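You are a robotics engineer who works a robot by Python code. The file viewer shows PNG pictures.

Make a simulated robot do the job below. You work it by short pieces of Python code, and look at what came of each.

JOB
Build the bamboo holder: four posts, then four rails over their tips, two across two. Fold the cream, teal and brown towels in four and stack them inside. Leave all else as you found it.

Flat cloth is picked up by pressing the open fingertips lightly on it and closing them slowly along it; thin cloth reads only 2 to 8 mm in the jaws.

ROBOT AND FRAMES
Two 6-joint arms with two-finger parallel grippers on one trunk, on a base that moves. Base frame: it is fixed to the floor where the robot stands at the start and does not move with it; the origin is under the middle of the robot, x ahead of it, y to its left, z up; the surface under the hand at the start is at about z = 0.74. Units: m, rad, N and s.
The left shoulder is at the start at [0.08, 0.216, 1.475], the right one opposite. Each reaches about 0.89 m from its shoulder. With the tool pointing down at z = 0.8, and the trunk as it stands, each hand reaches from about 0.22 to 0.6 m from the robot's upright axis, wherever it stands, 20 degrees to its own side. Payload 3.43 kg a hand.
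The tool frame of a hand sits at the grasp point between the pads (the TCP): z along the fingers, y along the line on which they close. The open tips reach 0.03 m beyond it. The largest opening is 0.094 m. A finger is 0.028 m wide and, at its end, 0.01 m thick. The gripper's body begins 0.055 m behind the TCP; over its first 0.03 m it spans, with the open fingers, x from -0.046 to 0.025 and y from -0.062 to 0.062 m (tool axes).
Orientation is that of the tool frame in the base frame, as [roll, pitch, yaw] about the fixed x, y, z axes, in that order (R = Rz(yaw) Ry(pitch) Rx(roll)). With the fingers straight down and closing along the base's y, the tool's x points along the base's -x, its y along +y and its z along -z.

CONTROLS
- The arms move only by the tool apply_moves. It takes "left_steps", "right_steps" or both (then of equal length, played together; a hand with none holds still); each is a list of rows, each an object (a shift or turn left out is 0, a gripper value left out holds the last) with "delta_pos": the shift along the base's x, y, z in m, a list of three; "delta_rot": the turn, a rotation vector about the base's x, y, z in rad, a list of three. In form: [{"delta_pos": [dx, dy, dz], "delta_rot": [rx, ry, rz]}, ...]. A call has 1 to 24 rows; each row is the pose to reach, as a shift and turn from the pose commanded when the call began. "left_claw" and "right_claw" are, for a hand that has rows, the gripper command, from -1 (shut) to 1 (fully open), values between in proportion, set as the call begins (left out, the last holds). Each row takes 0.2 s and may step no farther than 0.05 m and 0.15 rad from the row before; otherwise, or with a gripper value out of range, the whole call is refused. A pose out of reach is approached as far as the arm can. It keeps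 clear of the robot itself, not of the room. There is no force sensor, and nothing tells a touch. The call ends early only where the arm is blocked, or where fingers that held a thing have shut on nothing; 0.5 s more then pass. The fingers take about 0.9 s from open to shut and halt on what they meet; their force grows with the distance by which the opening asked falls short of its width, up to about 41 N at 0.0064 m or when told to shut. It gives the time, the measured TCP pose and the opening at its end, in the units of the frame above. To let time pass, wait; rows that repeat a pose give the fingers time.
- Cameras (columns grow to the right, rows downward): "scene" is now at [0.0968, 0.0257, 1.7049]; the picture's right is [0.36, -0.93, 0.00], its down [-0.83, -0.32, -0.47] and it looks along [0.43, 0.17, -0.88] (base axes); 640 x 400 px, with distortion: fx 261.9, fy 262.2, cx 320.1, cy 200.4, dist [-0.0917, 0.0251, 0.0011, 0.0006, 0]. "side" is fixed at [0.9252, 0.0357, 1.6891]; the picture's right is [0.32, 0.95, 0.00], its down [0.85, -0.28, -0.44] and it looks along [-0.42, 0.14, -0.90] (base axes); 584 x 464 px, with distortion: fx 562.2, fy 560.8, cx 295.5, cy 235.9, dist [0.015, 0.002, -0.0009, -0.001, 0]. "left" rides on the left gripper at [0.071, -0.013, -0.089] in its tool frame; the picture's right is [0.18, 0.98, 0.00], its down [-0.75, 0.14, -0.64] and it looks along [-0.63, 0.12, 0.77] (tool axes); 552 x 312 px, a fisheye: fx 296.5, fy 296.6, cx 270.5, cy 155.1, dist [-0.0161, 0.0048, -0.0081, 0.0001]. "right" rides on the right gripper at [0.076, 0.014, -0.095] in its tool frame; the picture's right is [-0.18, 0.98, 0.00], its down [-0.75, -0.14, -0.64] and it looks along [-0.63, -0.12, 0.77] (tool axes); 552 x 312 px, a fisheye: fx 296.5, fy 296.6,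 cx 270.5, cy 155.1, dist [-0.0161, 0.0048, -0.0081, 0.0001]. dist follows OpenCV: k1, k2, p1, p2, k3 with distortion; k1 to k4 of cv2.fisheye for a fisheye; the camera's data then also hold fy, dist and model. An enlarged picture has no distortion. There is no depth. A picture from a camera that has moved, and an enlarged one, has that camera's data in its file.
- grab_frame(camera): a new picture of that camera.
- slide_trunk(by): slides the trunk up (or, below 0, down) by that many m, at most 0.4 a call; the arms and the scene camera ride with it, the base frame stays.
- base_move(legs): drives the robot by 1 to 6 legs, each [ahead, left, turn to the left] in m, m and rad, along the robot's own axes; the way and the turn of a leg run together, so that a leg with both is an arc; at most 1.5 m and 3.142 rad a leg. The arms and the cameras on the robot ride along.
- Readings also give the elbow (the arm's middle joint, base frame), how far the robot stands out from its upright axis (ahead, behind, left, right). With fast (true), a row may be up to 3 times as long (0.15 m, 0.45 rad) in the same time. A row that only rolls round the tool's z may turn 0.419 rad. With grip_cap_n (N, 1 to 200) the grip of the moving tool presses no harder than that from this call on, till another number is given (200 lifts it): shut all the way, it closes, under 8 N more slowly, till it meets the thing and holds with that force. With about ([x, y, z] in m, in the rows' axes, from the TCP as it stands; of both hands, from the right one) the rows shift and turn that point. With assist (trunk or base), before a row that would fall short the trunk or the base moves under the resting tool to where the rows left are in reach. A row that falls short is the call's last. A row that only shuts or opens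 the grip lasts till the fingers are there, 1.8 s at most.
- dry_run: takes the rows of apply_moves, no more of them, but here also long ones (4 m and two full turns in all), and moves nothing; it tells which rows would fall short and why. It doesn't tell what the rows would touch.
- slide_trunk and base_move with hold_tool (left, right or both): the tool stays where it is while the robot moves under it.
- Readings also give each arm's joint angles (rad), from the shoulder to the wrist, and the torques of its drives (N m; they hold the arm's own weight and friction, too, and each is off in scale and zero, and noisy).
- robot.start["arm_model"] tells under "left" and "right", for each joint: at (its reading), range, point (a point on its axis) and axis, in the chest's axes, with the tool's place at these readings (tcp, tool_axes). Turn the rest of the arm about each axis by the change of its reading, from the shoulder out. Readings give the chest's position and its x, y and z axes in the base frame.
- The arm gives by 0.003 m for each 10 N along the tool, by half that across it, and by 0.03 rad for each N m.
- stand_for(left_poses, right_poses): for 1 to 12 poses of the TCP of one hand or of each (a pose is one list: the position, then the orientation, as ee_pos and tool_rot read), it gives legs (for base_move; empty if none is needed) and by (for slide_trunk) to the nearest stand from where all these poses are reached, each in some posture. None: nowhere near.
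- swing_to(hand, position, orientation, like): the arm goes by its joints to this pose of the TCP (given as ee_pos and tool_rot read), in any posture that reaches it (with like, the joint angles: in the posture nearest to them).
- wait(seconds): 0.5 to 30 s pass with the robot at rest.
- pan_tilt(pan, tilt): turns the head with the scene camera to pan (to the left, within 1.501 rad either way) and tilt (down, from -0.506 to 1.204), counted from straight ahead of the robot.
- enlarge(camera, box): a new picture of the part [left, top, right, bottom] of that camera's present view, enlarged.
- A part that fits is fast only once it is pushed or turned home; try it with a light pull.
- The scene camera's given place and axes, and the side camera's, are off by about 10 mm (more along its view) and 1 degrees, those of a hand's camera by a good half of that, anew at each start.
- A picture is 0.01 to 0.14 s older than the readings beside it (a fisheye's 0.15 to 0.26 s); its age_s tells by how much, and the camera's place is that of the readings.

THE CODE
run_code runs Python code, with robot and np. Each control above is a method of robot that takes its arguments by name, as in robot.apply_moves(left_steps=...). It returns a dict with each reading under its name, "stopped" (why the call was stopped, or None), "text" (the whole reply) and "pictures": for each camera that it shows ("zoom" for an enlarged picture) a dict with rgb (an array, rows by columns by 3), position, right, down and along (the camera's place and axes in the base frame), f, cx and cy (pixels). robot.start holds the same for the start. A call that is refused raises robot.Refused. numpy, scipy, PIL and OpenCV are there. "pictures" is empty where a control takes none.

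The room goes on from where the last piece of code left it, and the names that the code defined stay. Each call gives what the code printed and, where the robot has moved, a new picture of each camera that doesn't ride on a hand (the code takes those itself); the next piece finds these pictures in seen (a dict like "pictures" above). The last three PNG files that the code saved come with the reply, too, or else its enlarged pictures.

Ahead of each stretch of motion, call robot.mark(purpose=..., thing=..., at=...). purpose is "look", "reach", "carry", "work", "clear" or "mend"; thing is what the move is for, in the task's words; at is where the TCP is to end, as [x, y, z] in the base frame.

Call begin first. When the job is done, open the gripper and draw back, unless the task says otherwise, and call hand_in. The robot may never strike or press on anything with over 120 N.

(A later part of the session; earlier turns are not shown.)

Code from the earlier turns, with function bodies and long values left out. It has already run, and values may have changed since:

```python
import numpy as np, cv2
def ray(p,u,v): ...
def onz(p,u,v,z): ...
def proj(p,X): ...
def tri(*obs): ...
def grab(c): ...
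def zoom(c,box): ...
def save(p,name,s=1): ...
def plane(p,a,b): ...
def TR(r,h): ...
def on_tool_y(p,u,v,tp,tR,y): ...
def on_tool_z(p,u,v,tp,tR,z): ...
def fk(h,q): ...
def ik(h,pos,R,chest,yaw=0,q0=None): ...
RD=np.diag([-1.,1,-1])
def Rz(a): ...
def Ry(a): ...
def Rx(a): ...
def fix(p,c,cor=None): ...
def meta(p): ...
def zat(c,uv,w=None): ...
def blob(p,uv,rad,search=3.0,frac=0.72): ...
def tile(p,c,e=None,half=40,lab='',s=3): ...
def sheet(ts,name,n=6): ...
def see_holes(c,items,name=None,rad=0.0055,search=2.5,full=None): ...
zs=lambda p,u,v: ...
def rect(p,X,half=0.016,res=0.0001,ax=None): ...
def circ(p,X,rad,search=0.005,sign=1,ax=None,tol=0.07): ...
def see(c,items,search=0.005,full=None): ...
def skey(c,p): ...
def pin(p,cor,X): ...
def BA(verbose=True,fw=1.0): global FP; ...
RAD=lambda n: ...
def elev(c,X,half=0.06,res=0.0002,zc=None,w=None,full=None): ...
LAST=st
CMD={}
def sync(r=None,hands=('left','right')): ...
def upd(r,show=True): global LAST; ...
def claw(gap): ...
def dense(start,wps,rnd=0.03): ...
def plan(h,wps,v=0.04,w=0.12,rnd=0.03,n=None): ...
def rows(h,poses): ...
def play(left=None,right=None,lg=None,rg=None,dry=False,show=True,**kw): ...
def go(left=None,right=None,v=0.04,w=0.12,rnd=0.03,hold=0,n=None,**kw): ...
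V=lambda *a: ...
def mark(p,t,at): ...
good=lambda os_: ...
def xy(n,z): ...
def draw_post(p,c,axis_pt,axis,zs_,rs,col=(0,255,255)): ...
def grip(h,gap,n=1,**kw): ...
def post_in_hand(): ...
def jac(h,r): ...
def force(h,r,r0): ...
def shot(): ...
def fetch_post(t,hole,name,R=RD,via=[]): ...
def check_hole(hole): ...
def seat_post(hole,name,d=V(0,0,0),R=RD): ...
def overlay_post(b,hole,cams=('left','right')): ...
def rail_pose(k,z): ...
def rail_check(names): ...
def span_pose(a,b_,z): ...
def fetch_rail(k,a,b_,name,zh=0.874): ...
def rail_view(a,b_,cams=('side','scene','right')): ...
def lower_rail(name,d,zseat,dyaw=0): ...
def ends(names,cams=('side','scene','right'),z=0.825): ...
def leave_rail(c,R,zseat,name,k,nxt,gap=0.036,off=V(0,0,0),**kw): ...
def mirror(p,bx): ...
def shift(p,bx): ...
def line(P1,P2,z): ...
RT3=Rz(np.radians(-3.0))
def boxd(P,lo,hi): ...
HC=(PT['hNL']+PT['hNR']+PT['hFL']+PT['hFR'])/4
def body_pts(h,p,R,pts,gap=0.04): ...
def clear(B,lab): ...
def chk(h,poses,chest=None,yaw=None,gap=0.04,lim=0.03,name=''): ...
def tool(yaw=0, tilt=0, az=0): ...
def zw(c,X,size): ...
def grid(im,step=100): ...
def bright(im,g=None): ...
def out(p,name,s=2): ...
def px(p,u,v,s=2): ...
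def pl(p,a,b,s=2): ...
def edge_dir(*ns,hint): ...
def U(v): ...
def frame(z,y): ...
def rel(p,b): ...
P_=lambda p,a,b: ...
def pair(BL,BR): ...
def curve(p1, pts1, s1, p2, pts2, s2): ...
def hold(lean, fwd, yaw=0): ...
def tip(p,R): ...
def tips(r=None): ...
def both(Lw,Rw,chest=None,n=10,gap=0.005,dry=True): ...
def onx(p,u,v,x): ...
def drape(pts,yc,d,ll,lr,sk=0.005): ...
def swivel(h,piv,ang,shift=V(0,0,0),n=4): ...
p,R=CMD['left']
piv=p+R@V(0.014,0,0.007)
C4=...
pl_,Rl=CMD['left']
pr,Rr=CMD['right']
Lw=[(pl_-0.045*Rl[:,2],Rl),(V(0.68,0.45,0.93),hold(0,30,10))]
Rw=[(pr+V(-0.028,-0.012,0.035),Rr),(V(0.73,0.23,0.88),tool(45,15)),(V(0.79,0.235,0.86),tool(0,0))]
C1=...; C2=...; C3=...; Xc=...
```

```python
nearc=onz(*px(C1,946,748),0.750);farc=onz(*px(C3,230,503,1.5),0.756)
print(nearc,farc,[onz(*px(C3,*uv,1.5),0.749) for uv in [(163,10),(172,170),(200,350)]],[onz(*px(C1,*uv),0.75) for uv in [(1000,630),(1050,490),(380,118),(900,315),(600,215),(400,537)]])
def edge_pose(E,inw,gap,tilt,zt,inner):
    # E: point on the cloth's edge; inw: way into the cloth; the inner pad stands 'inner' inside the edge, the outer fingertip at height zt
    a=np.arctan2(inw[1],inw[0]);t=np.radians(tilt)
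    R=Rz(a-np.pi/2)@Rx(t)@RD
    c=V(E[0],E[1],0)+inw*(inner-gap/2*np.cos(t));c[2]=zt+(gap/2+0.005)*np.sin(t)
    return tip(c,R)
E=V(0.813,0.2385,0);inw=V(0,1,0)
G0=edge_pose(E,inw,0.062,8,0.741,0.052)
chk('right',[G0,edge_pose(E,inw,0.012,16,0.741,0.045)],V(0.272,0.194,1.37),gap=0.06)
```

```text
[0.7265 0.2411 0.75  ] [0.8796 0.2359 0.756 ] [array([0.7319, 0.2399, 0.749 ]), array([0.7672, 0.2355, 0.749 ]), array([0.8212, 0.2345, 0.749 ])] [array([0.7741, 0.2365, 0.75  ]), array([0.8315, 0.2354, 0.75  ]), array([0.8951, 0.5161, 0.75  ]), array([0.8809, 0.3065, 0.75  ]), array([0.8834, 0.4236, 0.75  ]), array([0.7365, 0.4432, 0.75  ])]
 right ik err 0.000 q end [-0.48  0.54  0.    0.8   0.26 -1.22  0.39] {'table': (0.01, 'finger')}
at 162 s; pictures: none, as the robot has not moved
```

```python
E=V(0.807,0.236,0)
G0=edge_pose(E,inw,0.064,8,0.741,0.055)
mark('reach','cream towel',G0[0])
go(right=[(G0[0]+V(0,0,0.07),G0[1])],rg=0.064,n=2,show=False)
r=upd(robot.slide_trunk(by=-0.05),False);sync();free=LAST
go(right=[G0],v=0.008)
print(G0[0],force('right',LAST,free))
C3=zw('right',V(0.807,0.26,0.755),0.12);out(C3,'c3.png',1.5)
```

```text
t=165.8 stopped: None
  left [0.6795 0.4501 0.8804] [-2.613  0.    -1.398] gap 0.0238
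  right [0.8072 0.2555 0.776 ] [ 3.004 -0.002  3.14 ] gap 0.0638
[0.807  0.2551 0.7759] [-3.78 -1.72  2.01  0.15 -0.65 -0.14]
at 166 s; pictures: scene, side, c3.png
```

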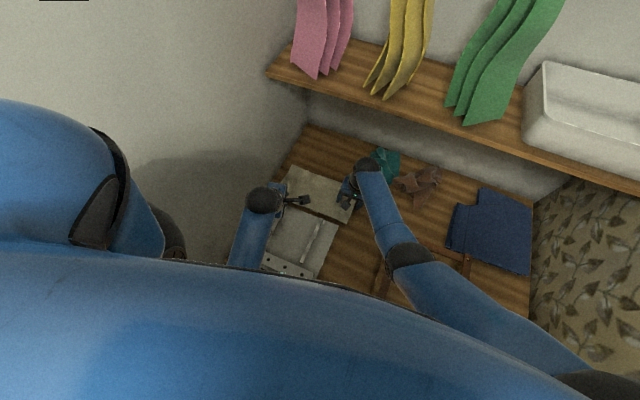

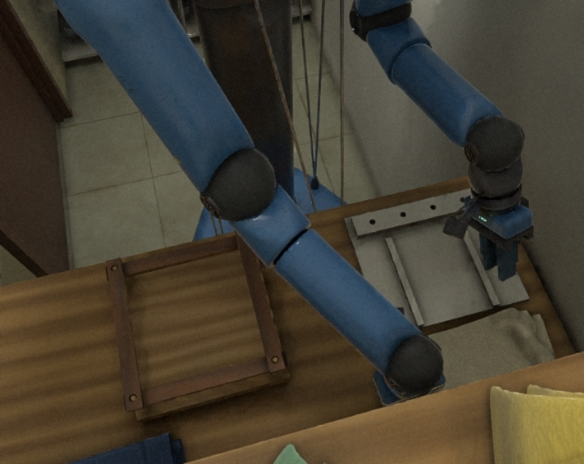

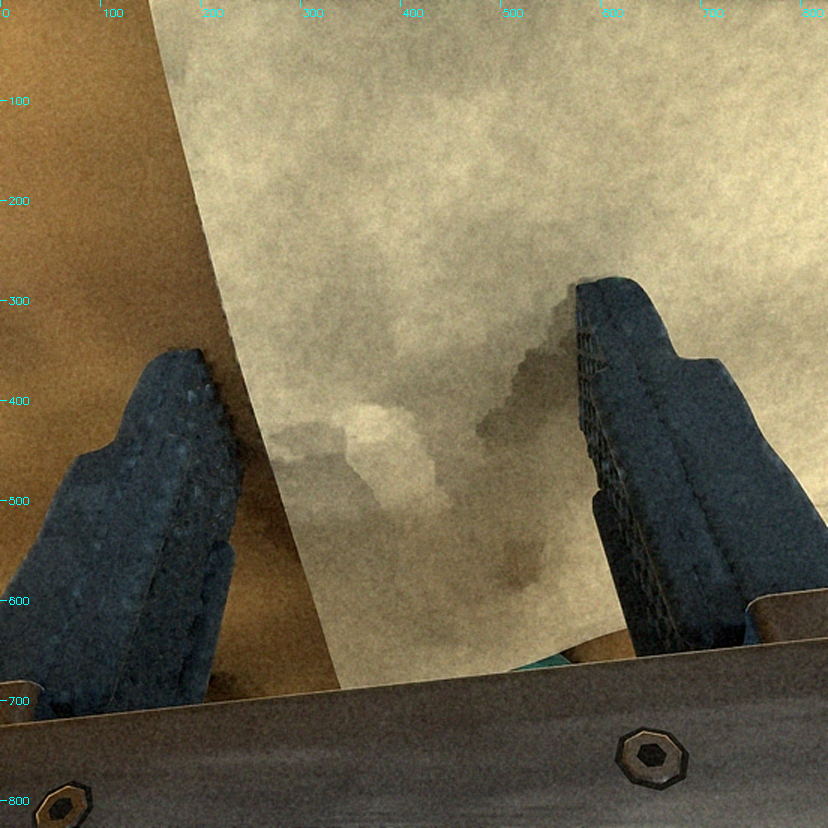

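```python
free=LAST
G0=edge_pose(E,inw,0.064,8,0.738,0.055)
go(right=[G0],n=1)
print(G0[0],force('right',LAST,free),free['right_joint torques'],LAST['right_joint torques'])
C3=zw('right',V(0.807,0.26,0.755),0.12);out(C3,'c3.png',1.5)
```

```text
t=166.5 stopped: None
  left [0.6789 0.4501 0.8807] [-2.613  0.    -1.398] gap 0.0238
  right [0.8071 0.2556 0.7755] [ 3.009 -0.002  3.14 ] gap 0.0638
[0.807  0.2551 0.7729] [ 1.09 -1.19 -7.37  0.9  -0.36  0.04] [-0.85, 17.11, 0.22, 4.75, 0.25, -0.11, -0.11] [-0.04, 14.13, 0.41, 3.28, 0.36, 0.61, -0.2]
at 166 s; pictures: scene, side, c3.png
```

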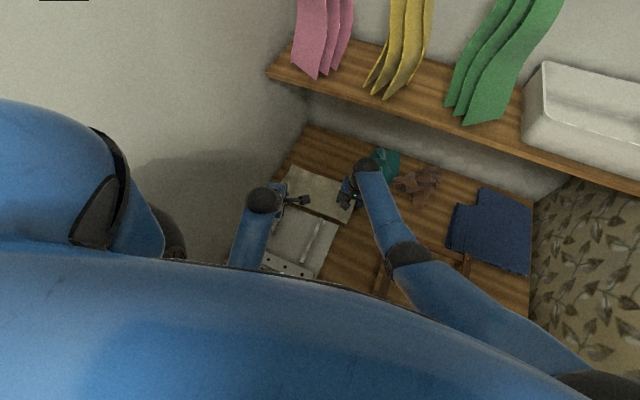

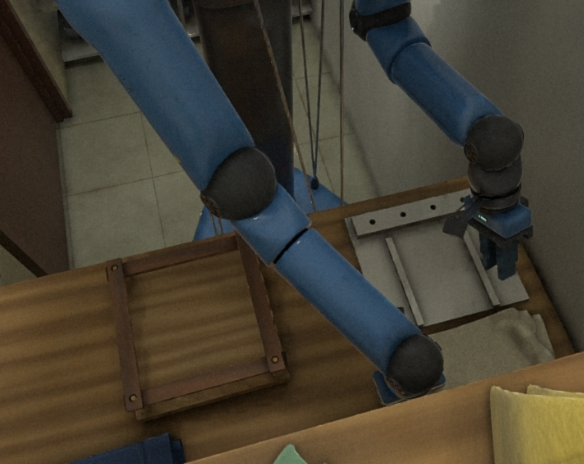

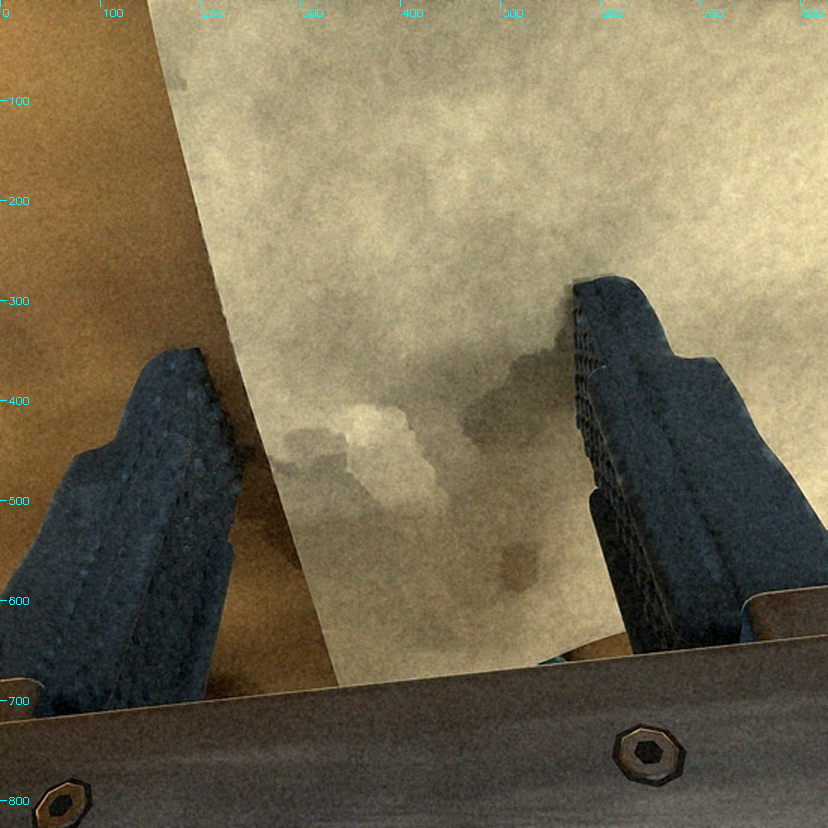

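```python
TZ=0.741
def sweep(h,E,inw,steps,zt=0.7395,pics=True):
    ims=[]
    for gap,tilt,inner in steps:
        G=edge_pose(E,inw,max(gap,0.01),tilt,zt,inner)
        go(**{h:[G],h[0]+'g':gap},n=2,show=False);print(gap,LAST[h+'_finger_gap'],np.array(LAST[h+'_ee_pos'])-G[0])
        if pics: ims.append(bright(zoom(h,[200,30,350,180])['rgb']))
    if pics: save(np.hstack(ims),'c3.png')
mark('work','cream towel',edge_pose(E,inw,0.01,15,0.7395,0.044)[0])
sweep('right',E,inw,[(0.042,9,0.052),(0.024,13,0.048),(0,15,0.044)])
```

```text
0.042 0.042 [-0.0005 -0.0008  0.0015]
0.024 0.0227 [-0.0005  0.0004  0.0017]
0 0.008 [0.0019 0.0021 0.006 ]
at 170 s; pictures: scene, side, c3.png
```

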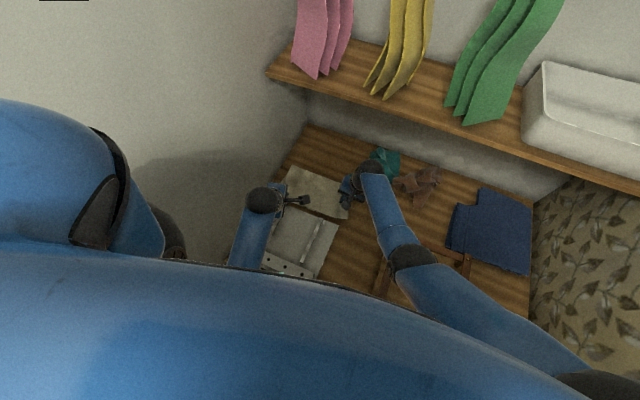

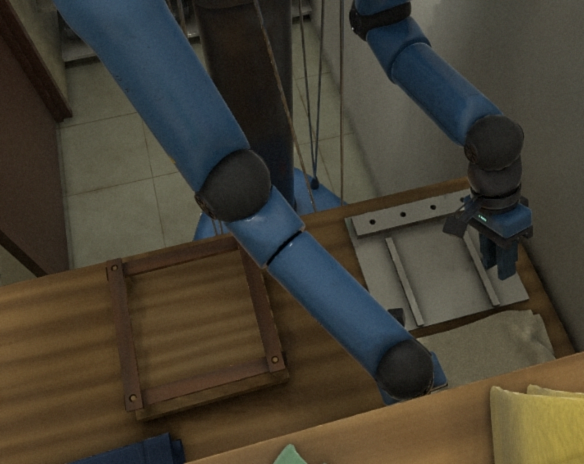

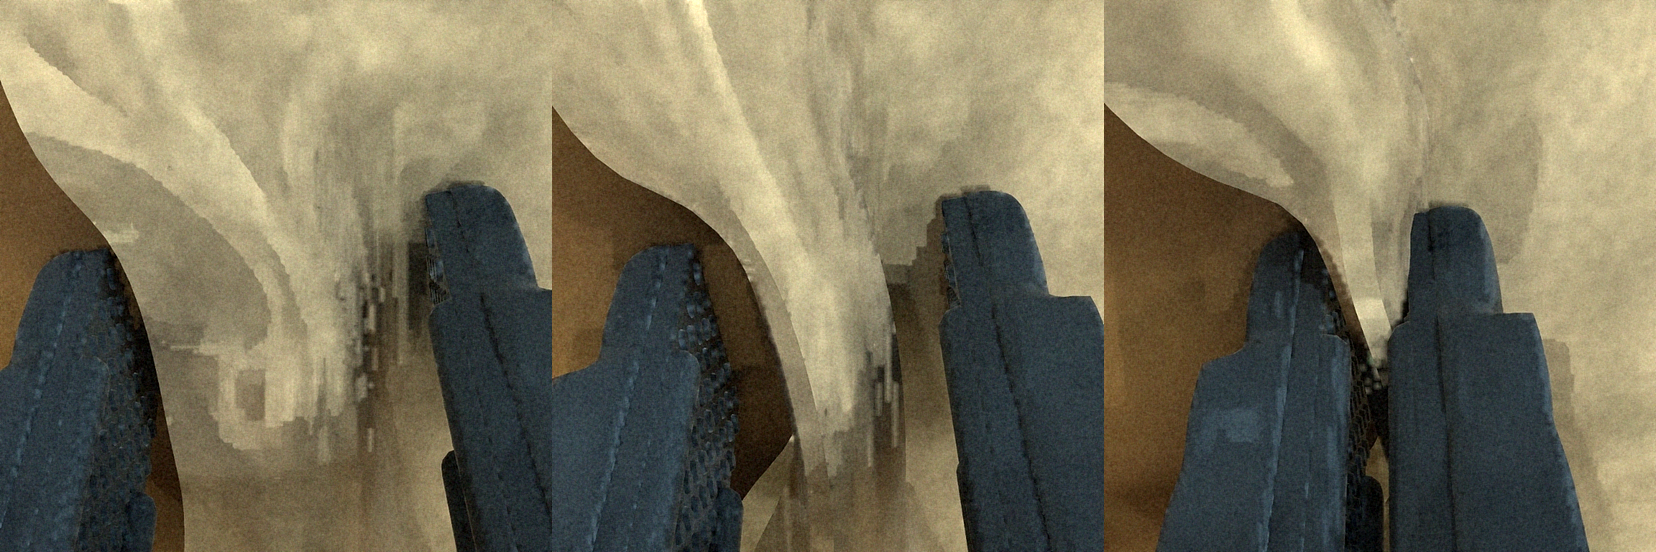

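```python
mark('carry','cream towel',V(0.79,0.29,0.85))
Rw=[tip((0.807,0.28,0.77),tool(0,12,90)),tip((0.795,0.295,0.82),tool(0,8,90))]
chk('right',plan('right',Rw,n=4))
go(right=Rw,v=0.02)
Xc=V(0.80,0.32,0.78)
C1=zw('scene',Xc,0.35);C2=zw('side',Xc,0.35);C3=fix(grab('right'),'right')
out(C1,'c1.png',1.5);out(C2,'c2.png',1.5);out(C3,'c3.png',2)
```

```text
right ik err 0.000 q end [-0.57  0.52  0.    1.1   0.12 -1.55  0.57] {'table': (0.028, 'finger')}
t=171.3 stopped: None
  left [0.6795 0.4501 0.8805] [-2.613  0.    -1.398] gap 0.0238
  right [0.7945 0.2914 0.8496] [ 2.997  0.002 -3.142] gap 0.0075
at 171 s; pictures: scene, side, c1.png, c2.png, c3.png
```

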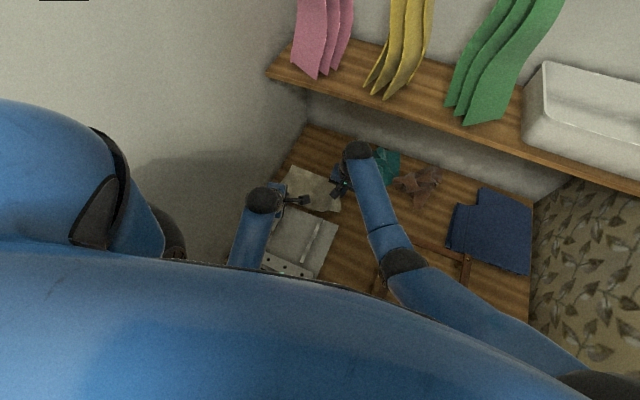

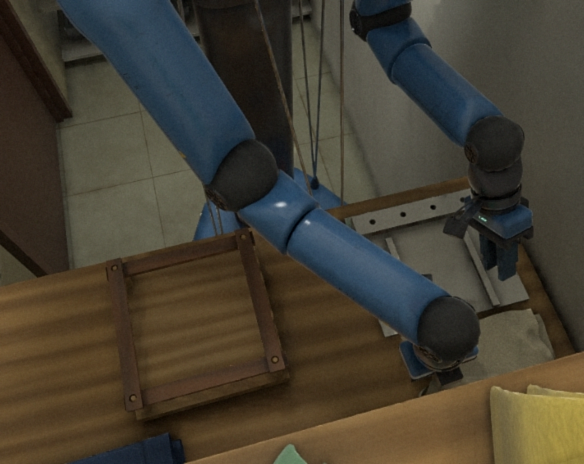

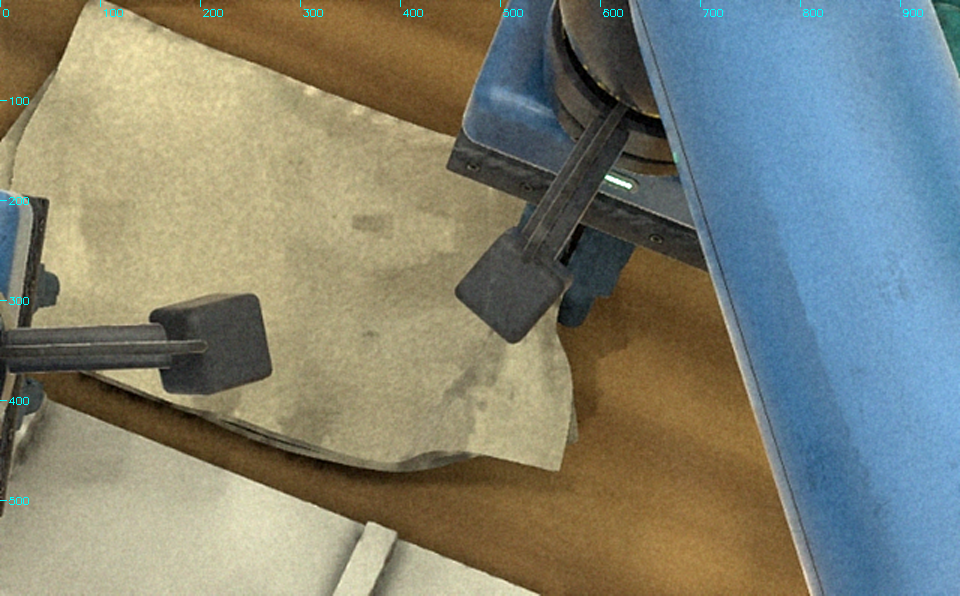

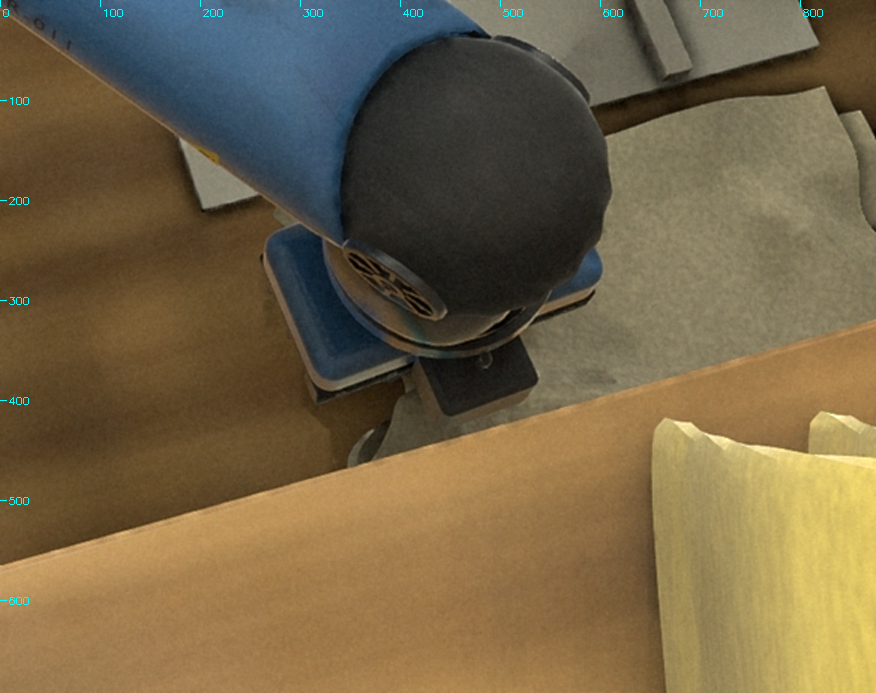

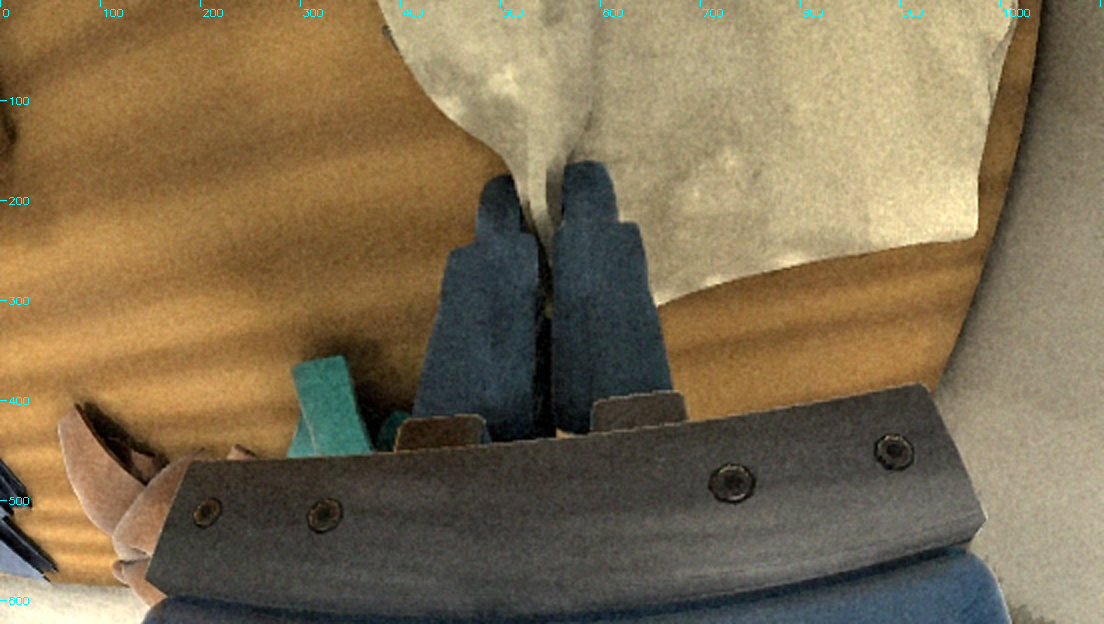

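```python
print('lower corner',*tri(px(C1,577,441,1.5),px(C3,385,32)))
def hl(u,z,fwd,v=0):   # pose over the holder: u ahead of its centre, v to the left
    return tip(V(HC[0],HC[1],z)+RT3@V(u,v,0),hold(0,fwd,-3))
Lw=[(V(0.65,0.47,0.89),tool(20,35))]
Rw=[tip((0.765,0.30,0.90),tool(0,4,90)),tip((0.755,0.29,0.935),tool(0,5,0))]
both(Lw,Rw,dry=True)
CM=dict(CMD);CMD['left']=(Lw[-1][0]+V(0,0,0.12),Lw[-1][1]);CMD['right']=(Rw[-1][0]+V(0,0,0.12),Rw[-1][1]);ch=V(0.272,0.194,1.49)
R2=[tip((0.74,0.22,1.12),tool(45,28)),tip((0.715,0.11,1.145),hold(0,45)),hl(0.07,1.145,45),hl(0.065,1.04,30)]
both([CMD['left']],R2,ch,dry=False);CMD['right']=R2[-1]
for P in [hl(0.05,1.0,25),hl(-0.02,0.94,10),hl(-0.09,0.88,0),hl(-0.02,0.86,0),hl(0.05,0.78,0)]: chk('right',[P],ch,gap=0.008)
CMD.update(CM)
```

```text
lower corner [0.7405 0.2693 0.8193] [0.0004, 0.0004]
 left ik err 0.000 q end [ 0.33 -0.46  0.    2.24  0.2  -1.2   0.01] {'lwall': (0.026, 'body')}
 right ik err 0.000 q end [-0.69  0.46  0.    1.57 -0.06 -1.96  0.66] {}
  arms apart 0.044 at 0
every row is in reach
 left ik err 0.000 q end [ 0.33 -0.46  0.    2.24  0.2  -1.2   0.  ] {'lwall': (0.026, 'body')}
 right ik err 0.020 q end [ 0.03 -0.4   0.    2.41 -0.01 -1.49 -1.56] {}
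  arms apart 0.109 at 0
 right ik err 0.000 q end [ 0.03 -0.41  0.    2.32 -0.01 -1.47 -1.56] {}
 right ik err 0.000 q end [ 0.03 -0.47  0.    2.22 -0.   -1.58 -1.56] {}
 right ik err 0.000 q end [ 0.03 -0.55  0.    2.09 -0.   -1.54 -1.56] {}
 right ik err 0.000 q end [ 0.04 -0.34  0.    1.9  -0.   -1.56 -1.56] {}
 right ik err 0.000 q end [ 0.04 -0.1   0.    1.43 -0.   -1.33 -1.56] {'holder': (0.017, 'finger')}
at 171 s; pictures: scene, side
```

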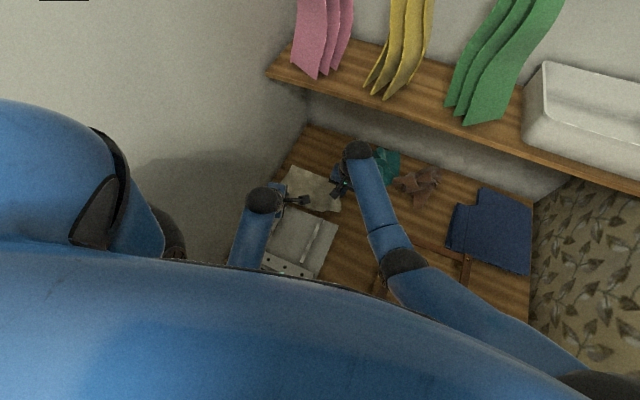

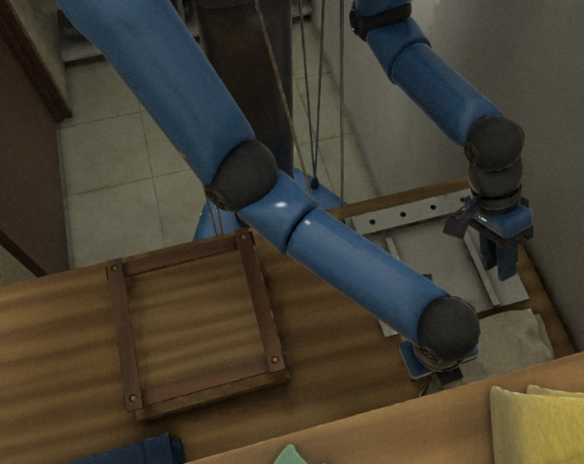

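```python
mark('carry','cream towel',Rw[-1][0]+V(0,0,0.12))
go(left=Lw,right=Rw,v=0.025,w=0.14)
r=upd(robot.slide_trunk(by=0.12));sync();print(tips())
Xc=V(0.755,0.29,0.92)
C1=zw('scene',Xc,0.45);C2=zw('side',Xc,0.4);C3=fix(grab('right'),'right');C4=fix(grab('left'),'left')
out(C1,'c1.png',1.5);out(C2,'c2.png',1.5);save(np.vstack([bright(cv2.resize(C3['rgb'],None,fx=2,fy=2)),bright(cv2.resize(C4['rgb'],None,fx=2,fy=2))]),'c3.png')
```

```text
t=174.0 stopped: None
  left [0.6509 0.4696 0.8899] [-2.911  0.571 -2.724] gap 0.0238
  right [0.7527 0.29   0.9647] [-3.14   0.086 -3.14 ] gap 0.0074
t=176.1 stopped: None
  left [0.6504 0.4699 1.0093] [-2.911  0.571 -2.723] gap 0.0238
  right [0.7523 0.2906 1.0842] [ 3.138  0.085 -3.14 ] gap 0.0074
{'left': array([0.6676, 0.4701, 0.9847]), 'right': array([0.7548, 0.2907, 1.0543])}
at 177 s; pictures: scene, side, c1.png, c2.png, c3.png
```

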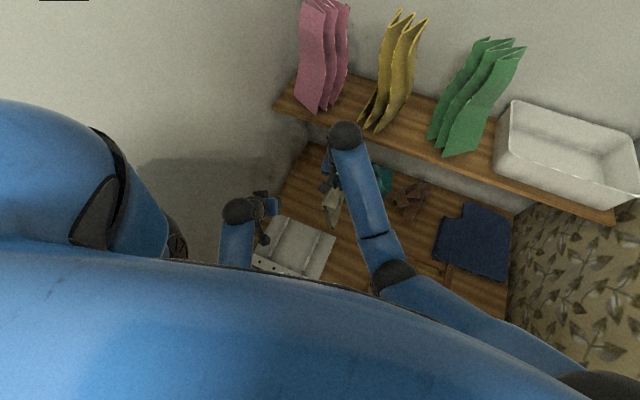

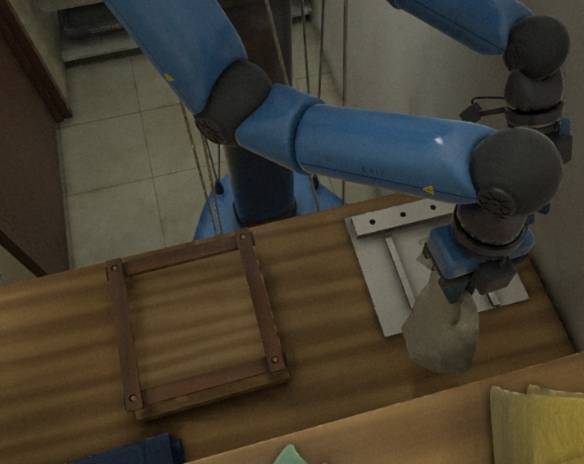

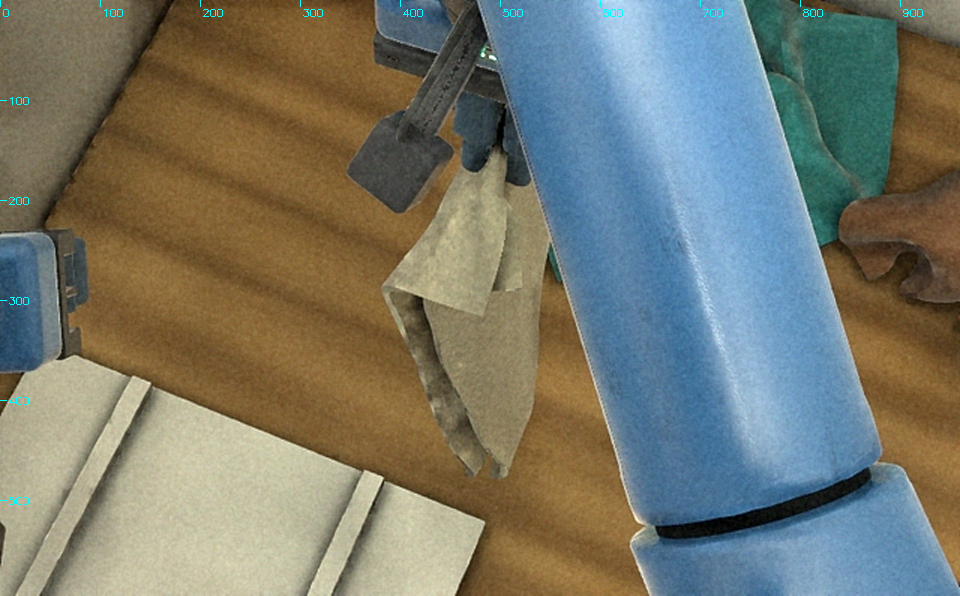

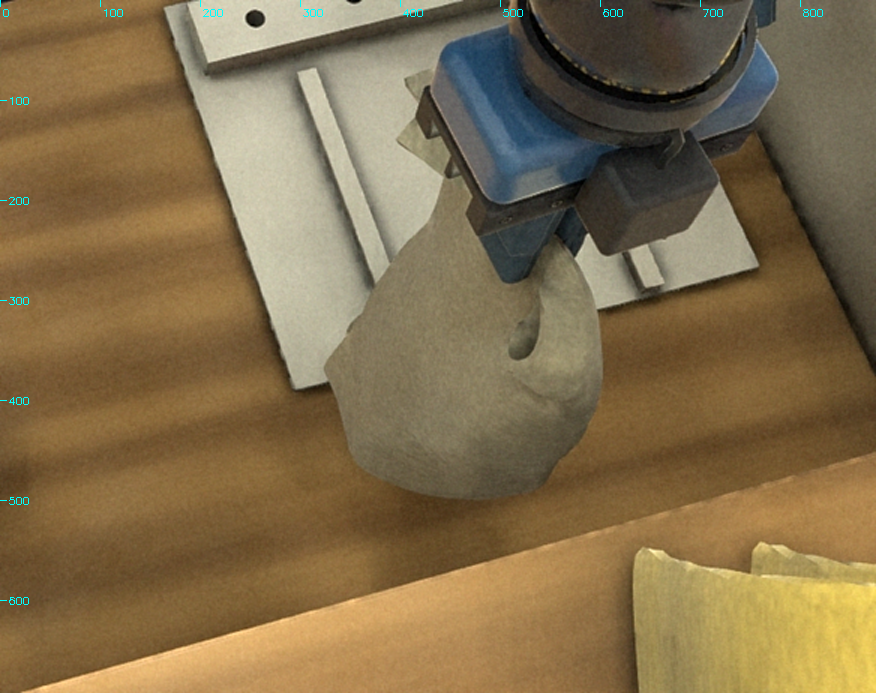

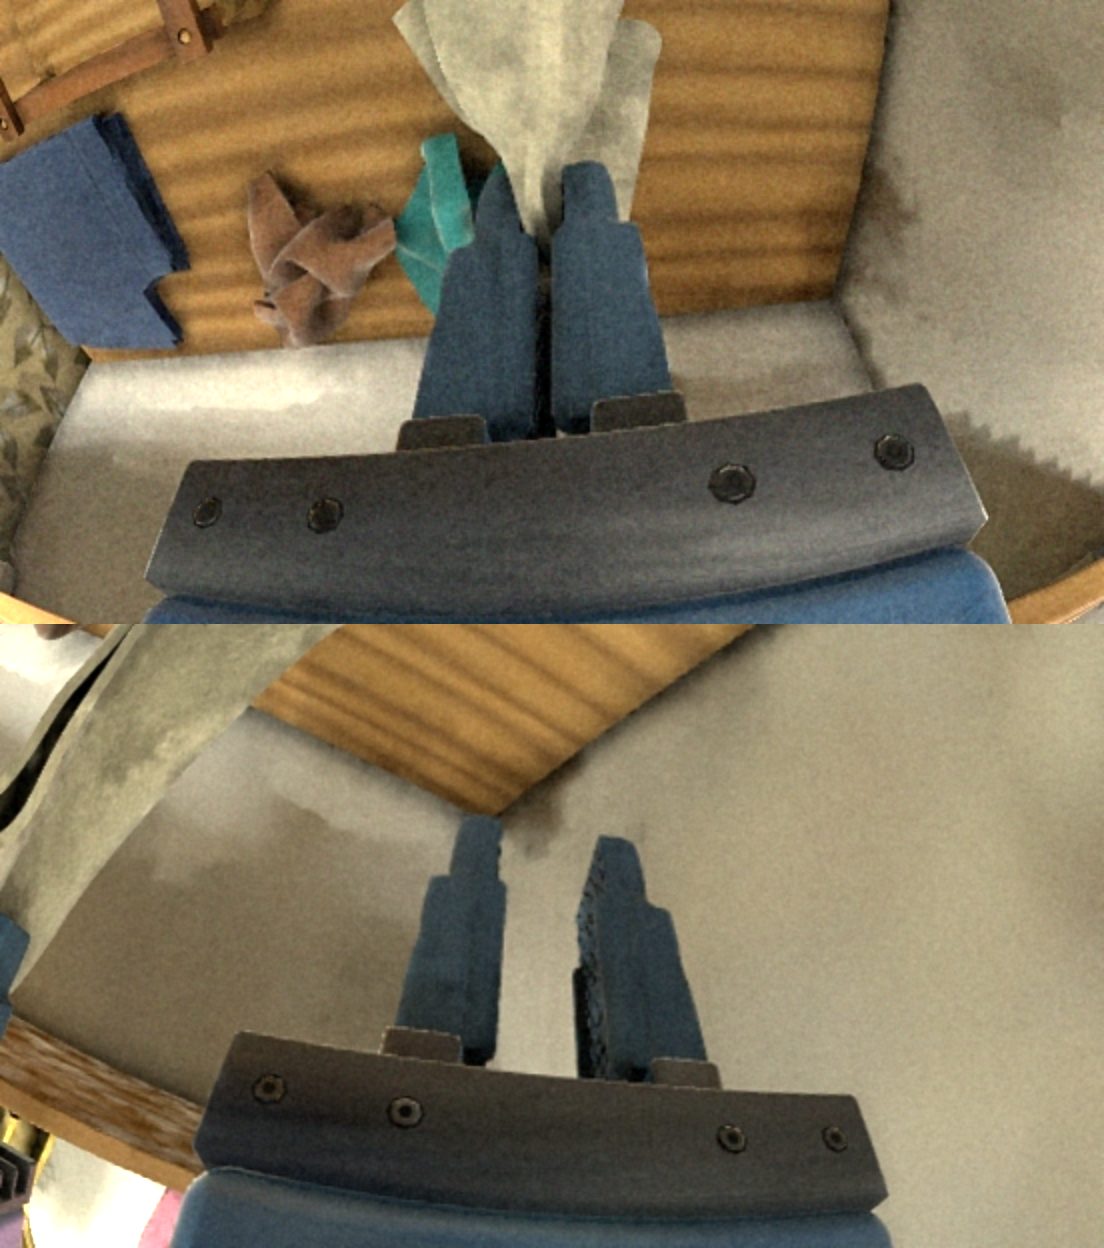

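```python
s=1.5
print('open bottom',*tri(px(C1,503,477,s),px(C2,325,369,s)))
print('open bottom 2',*tri(px(C1,473,474,s),px(C2,352,322,s)))
print('top corners',*tri(px(C1,484,316,s),px(C2,405,78,s)),*tri(px(C1,521,289,s),px(C2,398,140,s),px(C3,393,15)))
for uv in [(545,487),(470,498),(350,455),(600,400)]: print(uv,tri(px(C2,*uv,s),px(C3,655,25)))
C5=zoom('right',[170,0,380,150]);out(C5,'c3.png',1.5);C6=zoom('left',[0,0,200,200]);out(C6,'c2.png',1.5)
```

```text
open bottom [0.7194 0.264  0.8029] [0.0044, 0.0044]
open bottom 2 [0.7067 0.2785 0.8278] [0.0054, 0.0054]
top corners [0.6806 0.276  1.0587] [0.0004, 0.0004] [0.6999 0.2664 1.0493] [0.0011, 0.0008, 0.0018]
(545, 487) (array([0.8054, 0.3599, 0.7676]), [0.0002, 0.0002])
(470, 498) (array([0.8021, 0.3438, 0.7548]), [0.019, 0.019])
(350, 455) (array([0.7756, 0.3066, 0.8179]), [0.047, 0.047])
(600, 400) (array([0.7824, 0.3587, 0.8569]), [0.0127, 0.0127])
at 180 s; pictures: c3.png, c2.png
```

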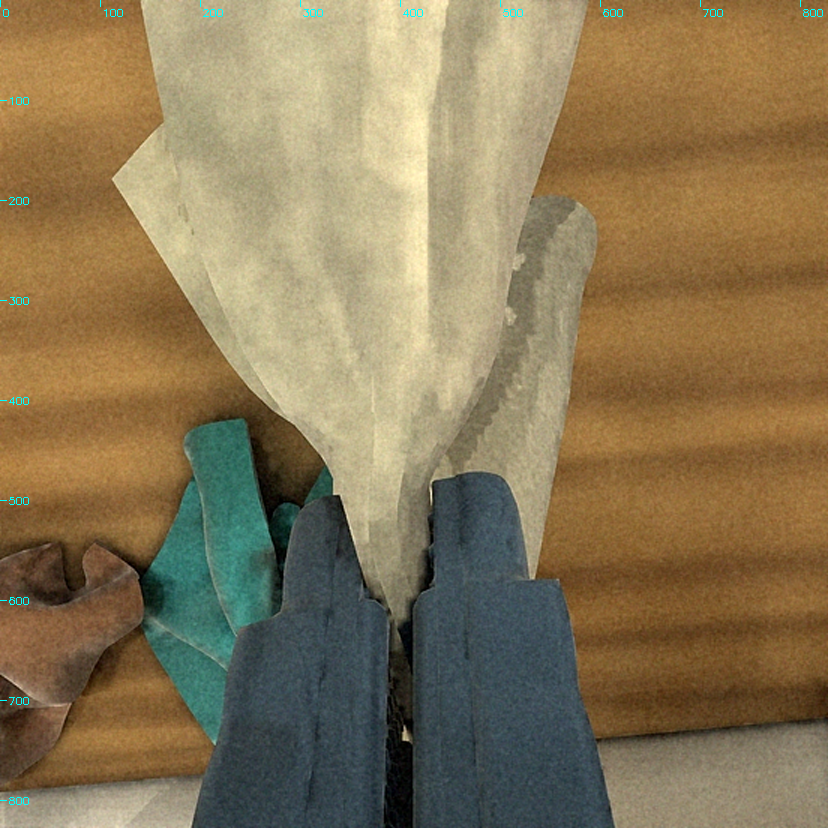

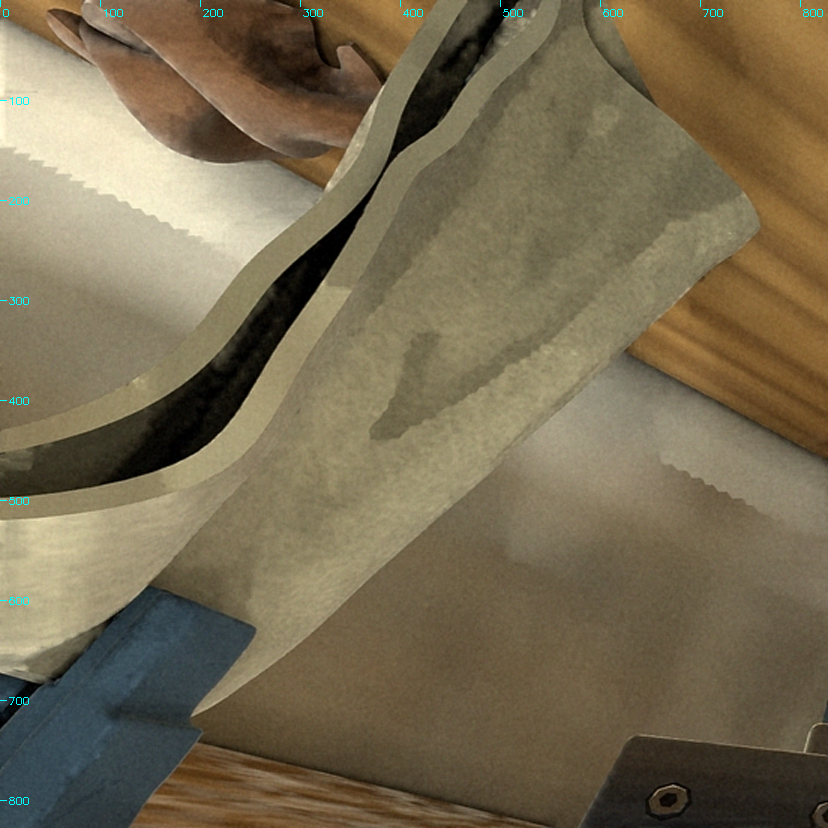

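```python
def hq(u,z,R,v=0): return tip(V(HC[0],HC[1],z)+RT3@V(u,v,0),R)
Rw=[tip((0.75,0.26,1.11),tool(10,27,0)),tip((0.735,0.19,1.152),tool(22,41,-5)),tip((0.70,0.08,1.152),tool(33,46,-10)),hq(0.045,1.152,tool(39,50,-12)),hq(0.045,1.085,tool(39,38,-20))]
chk('right',plan('right',Rw,n=14),gap=0.008)
r=go(right=Rw,dry=True)
if 'every row' in r['text']:
    mark('carry','cream towel',Rw[-1][0])
    go(right=Rw[:4],v=0.028,w=0.12,rnd=0.04)
    Xc=V(0.66,-0.03,0.95)
    C1=zw('scene',Xc,0.45);C2=zw('side',Xc,0.45);C3=fix(grab('right'),'right')
    out(C1,'c1.png',1.5);out(C2,'c2.png',1.5);out(C3,'c3.png')
```

```text
right ik err 0.032 q end [-0.23 -0.47  0.    2.54 -0.34 -1.49 -0.53] {}
right hand would fall short: row 11, 12, 13, 14 (row 11: joint 3 at its end (1 is at the shoulder); short by 0.027 m and 0.035 rad; another posture of the arm reaches the last pose; with assist the robot looks for a place from which the rows are in reach)
at 180 s; pictures: scene, side
```

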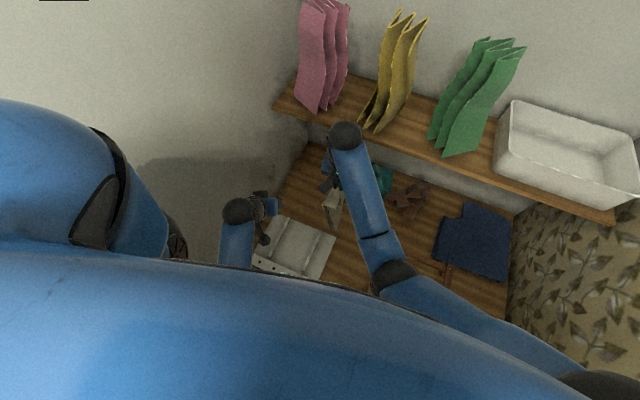

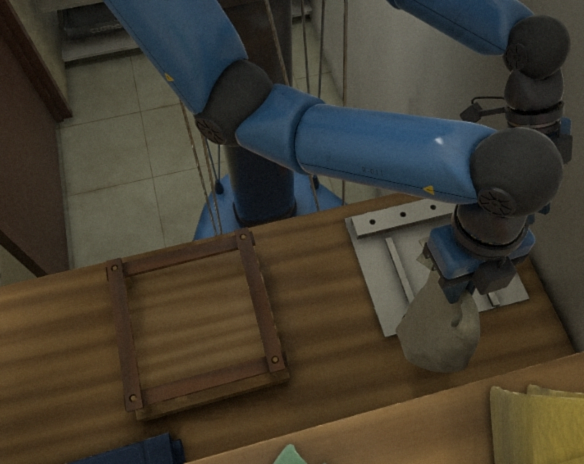

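```python
ch=V(*LAST['chest position'])
for P in [V(0.735,0.19,1.152),V(0.70,0.08,1.152),V(0.65,-0.036,1.152),V(0.65,-0.036,1.085),V(0.65,-0.036,1.04)]:
    print(P)
    for az in (-10,-30,-50,-65):
        o=[]
        for t in (20,28,35,42,50,58):
            R=tool(39,t,az);q,e,_=ik('right',*tip(P,R),ch,0.006,LAST['right_joint angles']);o.append('%d:%s'%(t,'x' if e>0.001 else '(%.2f %.2f %.2f)'%(q[0],q[3],q[5])))
        print('  ',az,*o)
```

```text
[0.735 0.19  1.152]
   -10 20:x 28:x 35:(-0.75 2.21 -1.94) 42:(-0.80 2.23 -1.82) 50:(-0.86 2.22 -1.68) 58:(-0.91 2.20 -1.55)
   -30 20:x 28:x 35:x 42:(-0.86 2.06 -1.98) 50:(-0.92 2.04 -1.89) 58:(-0.97 2.00 -1.81)
   -50 20:x 28:x 35:x 42:x 50:x 58:x
   -65 20:x 28:x 35:x 42:x 50:x 58:x
[0.7   0.08  1.152]
   -10 20:x 28:x 35:(-0.52 2.50 -1.92) 42:(-0.58 2.51 -1.76) 50:(-0.65 2.50 -1.58) 58:(-0.72 2.47 -1.42)
   -30 20:x 28:x 35:x 42:(-0.70 2.38 -1.95) 50:(-0.78 2.36 -1.84) 58:(-0.85 2.32 -1.74)
   -50 20:x 28:x 35:x 42:x 50:x 58:(-0.85 2.12 -1.99)
   -65 20:x 28:x 35:x 42:x 50:x 58:x
[ 0.65  -0.036  1.152]
   -10 20:x 28:x 35:x 42:x 50:x 58:x
   -30 20:x 28:x 35:x 42:x 50:x 58:x
   -50 20:x 28:x 35:x 42:x 50:(-0.59 2.49 -1.93) 58:(-0.68 2.44 -1.86)
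   -65 20:x 28:x 35:x 42:x 50:x 58:x
[ 0.65  -0.036  1.085]
   -10 20:(0.01 2.50 -1.93) 28:(-0.02 2.54 -1.71) 35:(-0.05 2.56 -1.50) 42:(-0.08 2.55 -1.28) 50:(-0.13 2.52 -1.03) 58:(-0.19 2.46 -0.80)
   -30 20:(-0.11 2.48 -1.98) 28:(-0.19 2.50 -1.82) 35:(-0.28 2.51 -1.67) 42:(-0.37 2.49 -1.54) 50:(-0.48 2.46 -1.42) 58:(-0.59 2.40 -1.34)
   -50 20:x 28:(-0.29 2.43 -1.98) 35:(-0.39 2.42 -1.89) 42:(-0.49 2.39 -1.83) 50:(-0.59 2.34 -1.77) 58:(-0.68 2.27 -1.74)
   -65 20:x 28:x 35:x 42:(-0.50 2.29 -2.01) 50:(-0.58 2.23 -1.97) 58:(-0.65 2.15 -1.95)
[ 0.65  -0.036  1.04 ]
   -10 20:(0.01 2.40 -1.75) 28:(-0.02 2.43 -1.54) 35:(-0.05 2.44 -1.33) 42:(-0.08 2.42 -1.12) 50:(-0.13 2.38 -0.88) 58:(-0.19 2.32 -0.67)
   -30 20:(-0.11 2.38 -1.81) 28:(-0.19 2.40 -1.65) 35:(-0.28 2.39 -1.52) 42:(-0.37 2.37 -1.40) 50:(-0.48 2.33 -1.30) 58:(-0.59 2.26 -1.25)
   -50 20:(-0.18 2.32 -1.92) 28:(-0.29 2.33 -1.83) 35:(-0.39 2.31 -1.76) 42:(-0.49 2.27 -1.71) 50:(-0.59 2.22 -1.67) 58:(-0.68 2.14 -1.66)
   -65 20:(-0.21 2.27 -2.01) 28:(-0.32 2.26 -1.96) 35:(-0.41 2.22 -1.92) 42:(-0.50 2.18 -1.90) 50:(-0.58 2.11 -1.88) 58:(-0.65 2.03 -1.88)
at 180 s; pictures: none, as the robot has not moved
```

```python
Rw=[tip((0.755,0.26,1.11),tool(10,26,-3)),tip((0.742,0.19,1.152),tool(22,41,-14)),tip((0.71,0.08,1.152),tool(33,52,-32)),hq(0.05,1.15,tool(39,55,-48)),hq(0.048,1.085,tool(39,40,-42))]
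chk('right',plan('right',Rw,n=20),gap=0.008)
r=go(right=Rw,dry=True)
if 'every row' in r['text']:
    mark('carry','cream towel',Rw[-1][0])
    go(right=Rw[:4],v=0.028,w=0.12,rnd=0.03)
    Xc=V(0.66,-0.03,0.95)
    C1=zw('scene',Xc,0.45);C2=zw('side',Xc,0.45);C3=fix(grab('right'),'right')
    out(C1,'c1.png',1.5);out(C2,'c2.png',1.5);out(C3,'c3.png')
```

```text
right ik err 0.000 q end [-0.45 -0.34  0.    2.44 -0.65 -1.74 -0.47] {}
every row is in reach
t=183.6 stopped: None
  left [0.6503 0.4696 1.01  ] [-2.911  0.571 -2.723] gap 0.0238
  right [ 0.6333 -0.0181  1.1683] [-2.182  0.045 -2.442] gap 0.007
at 184 s; pictures: scene, side, c1.png, c2.png, c3.png
```

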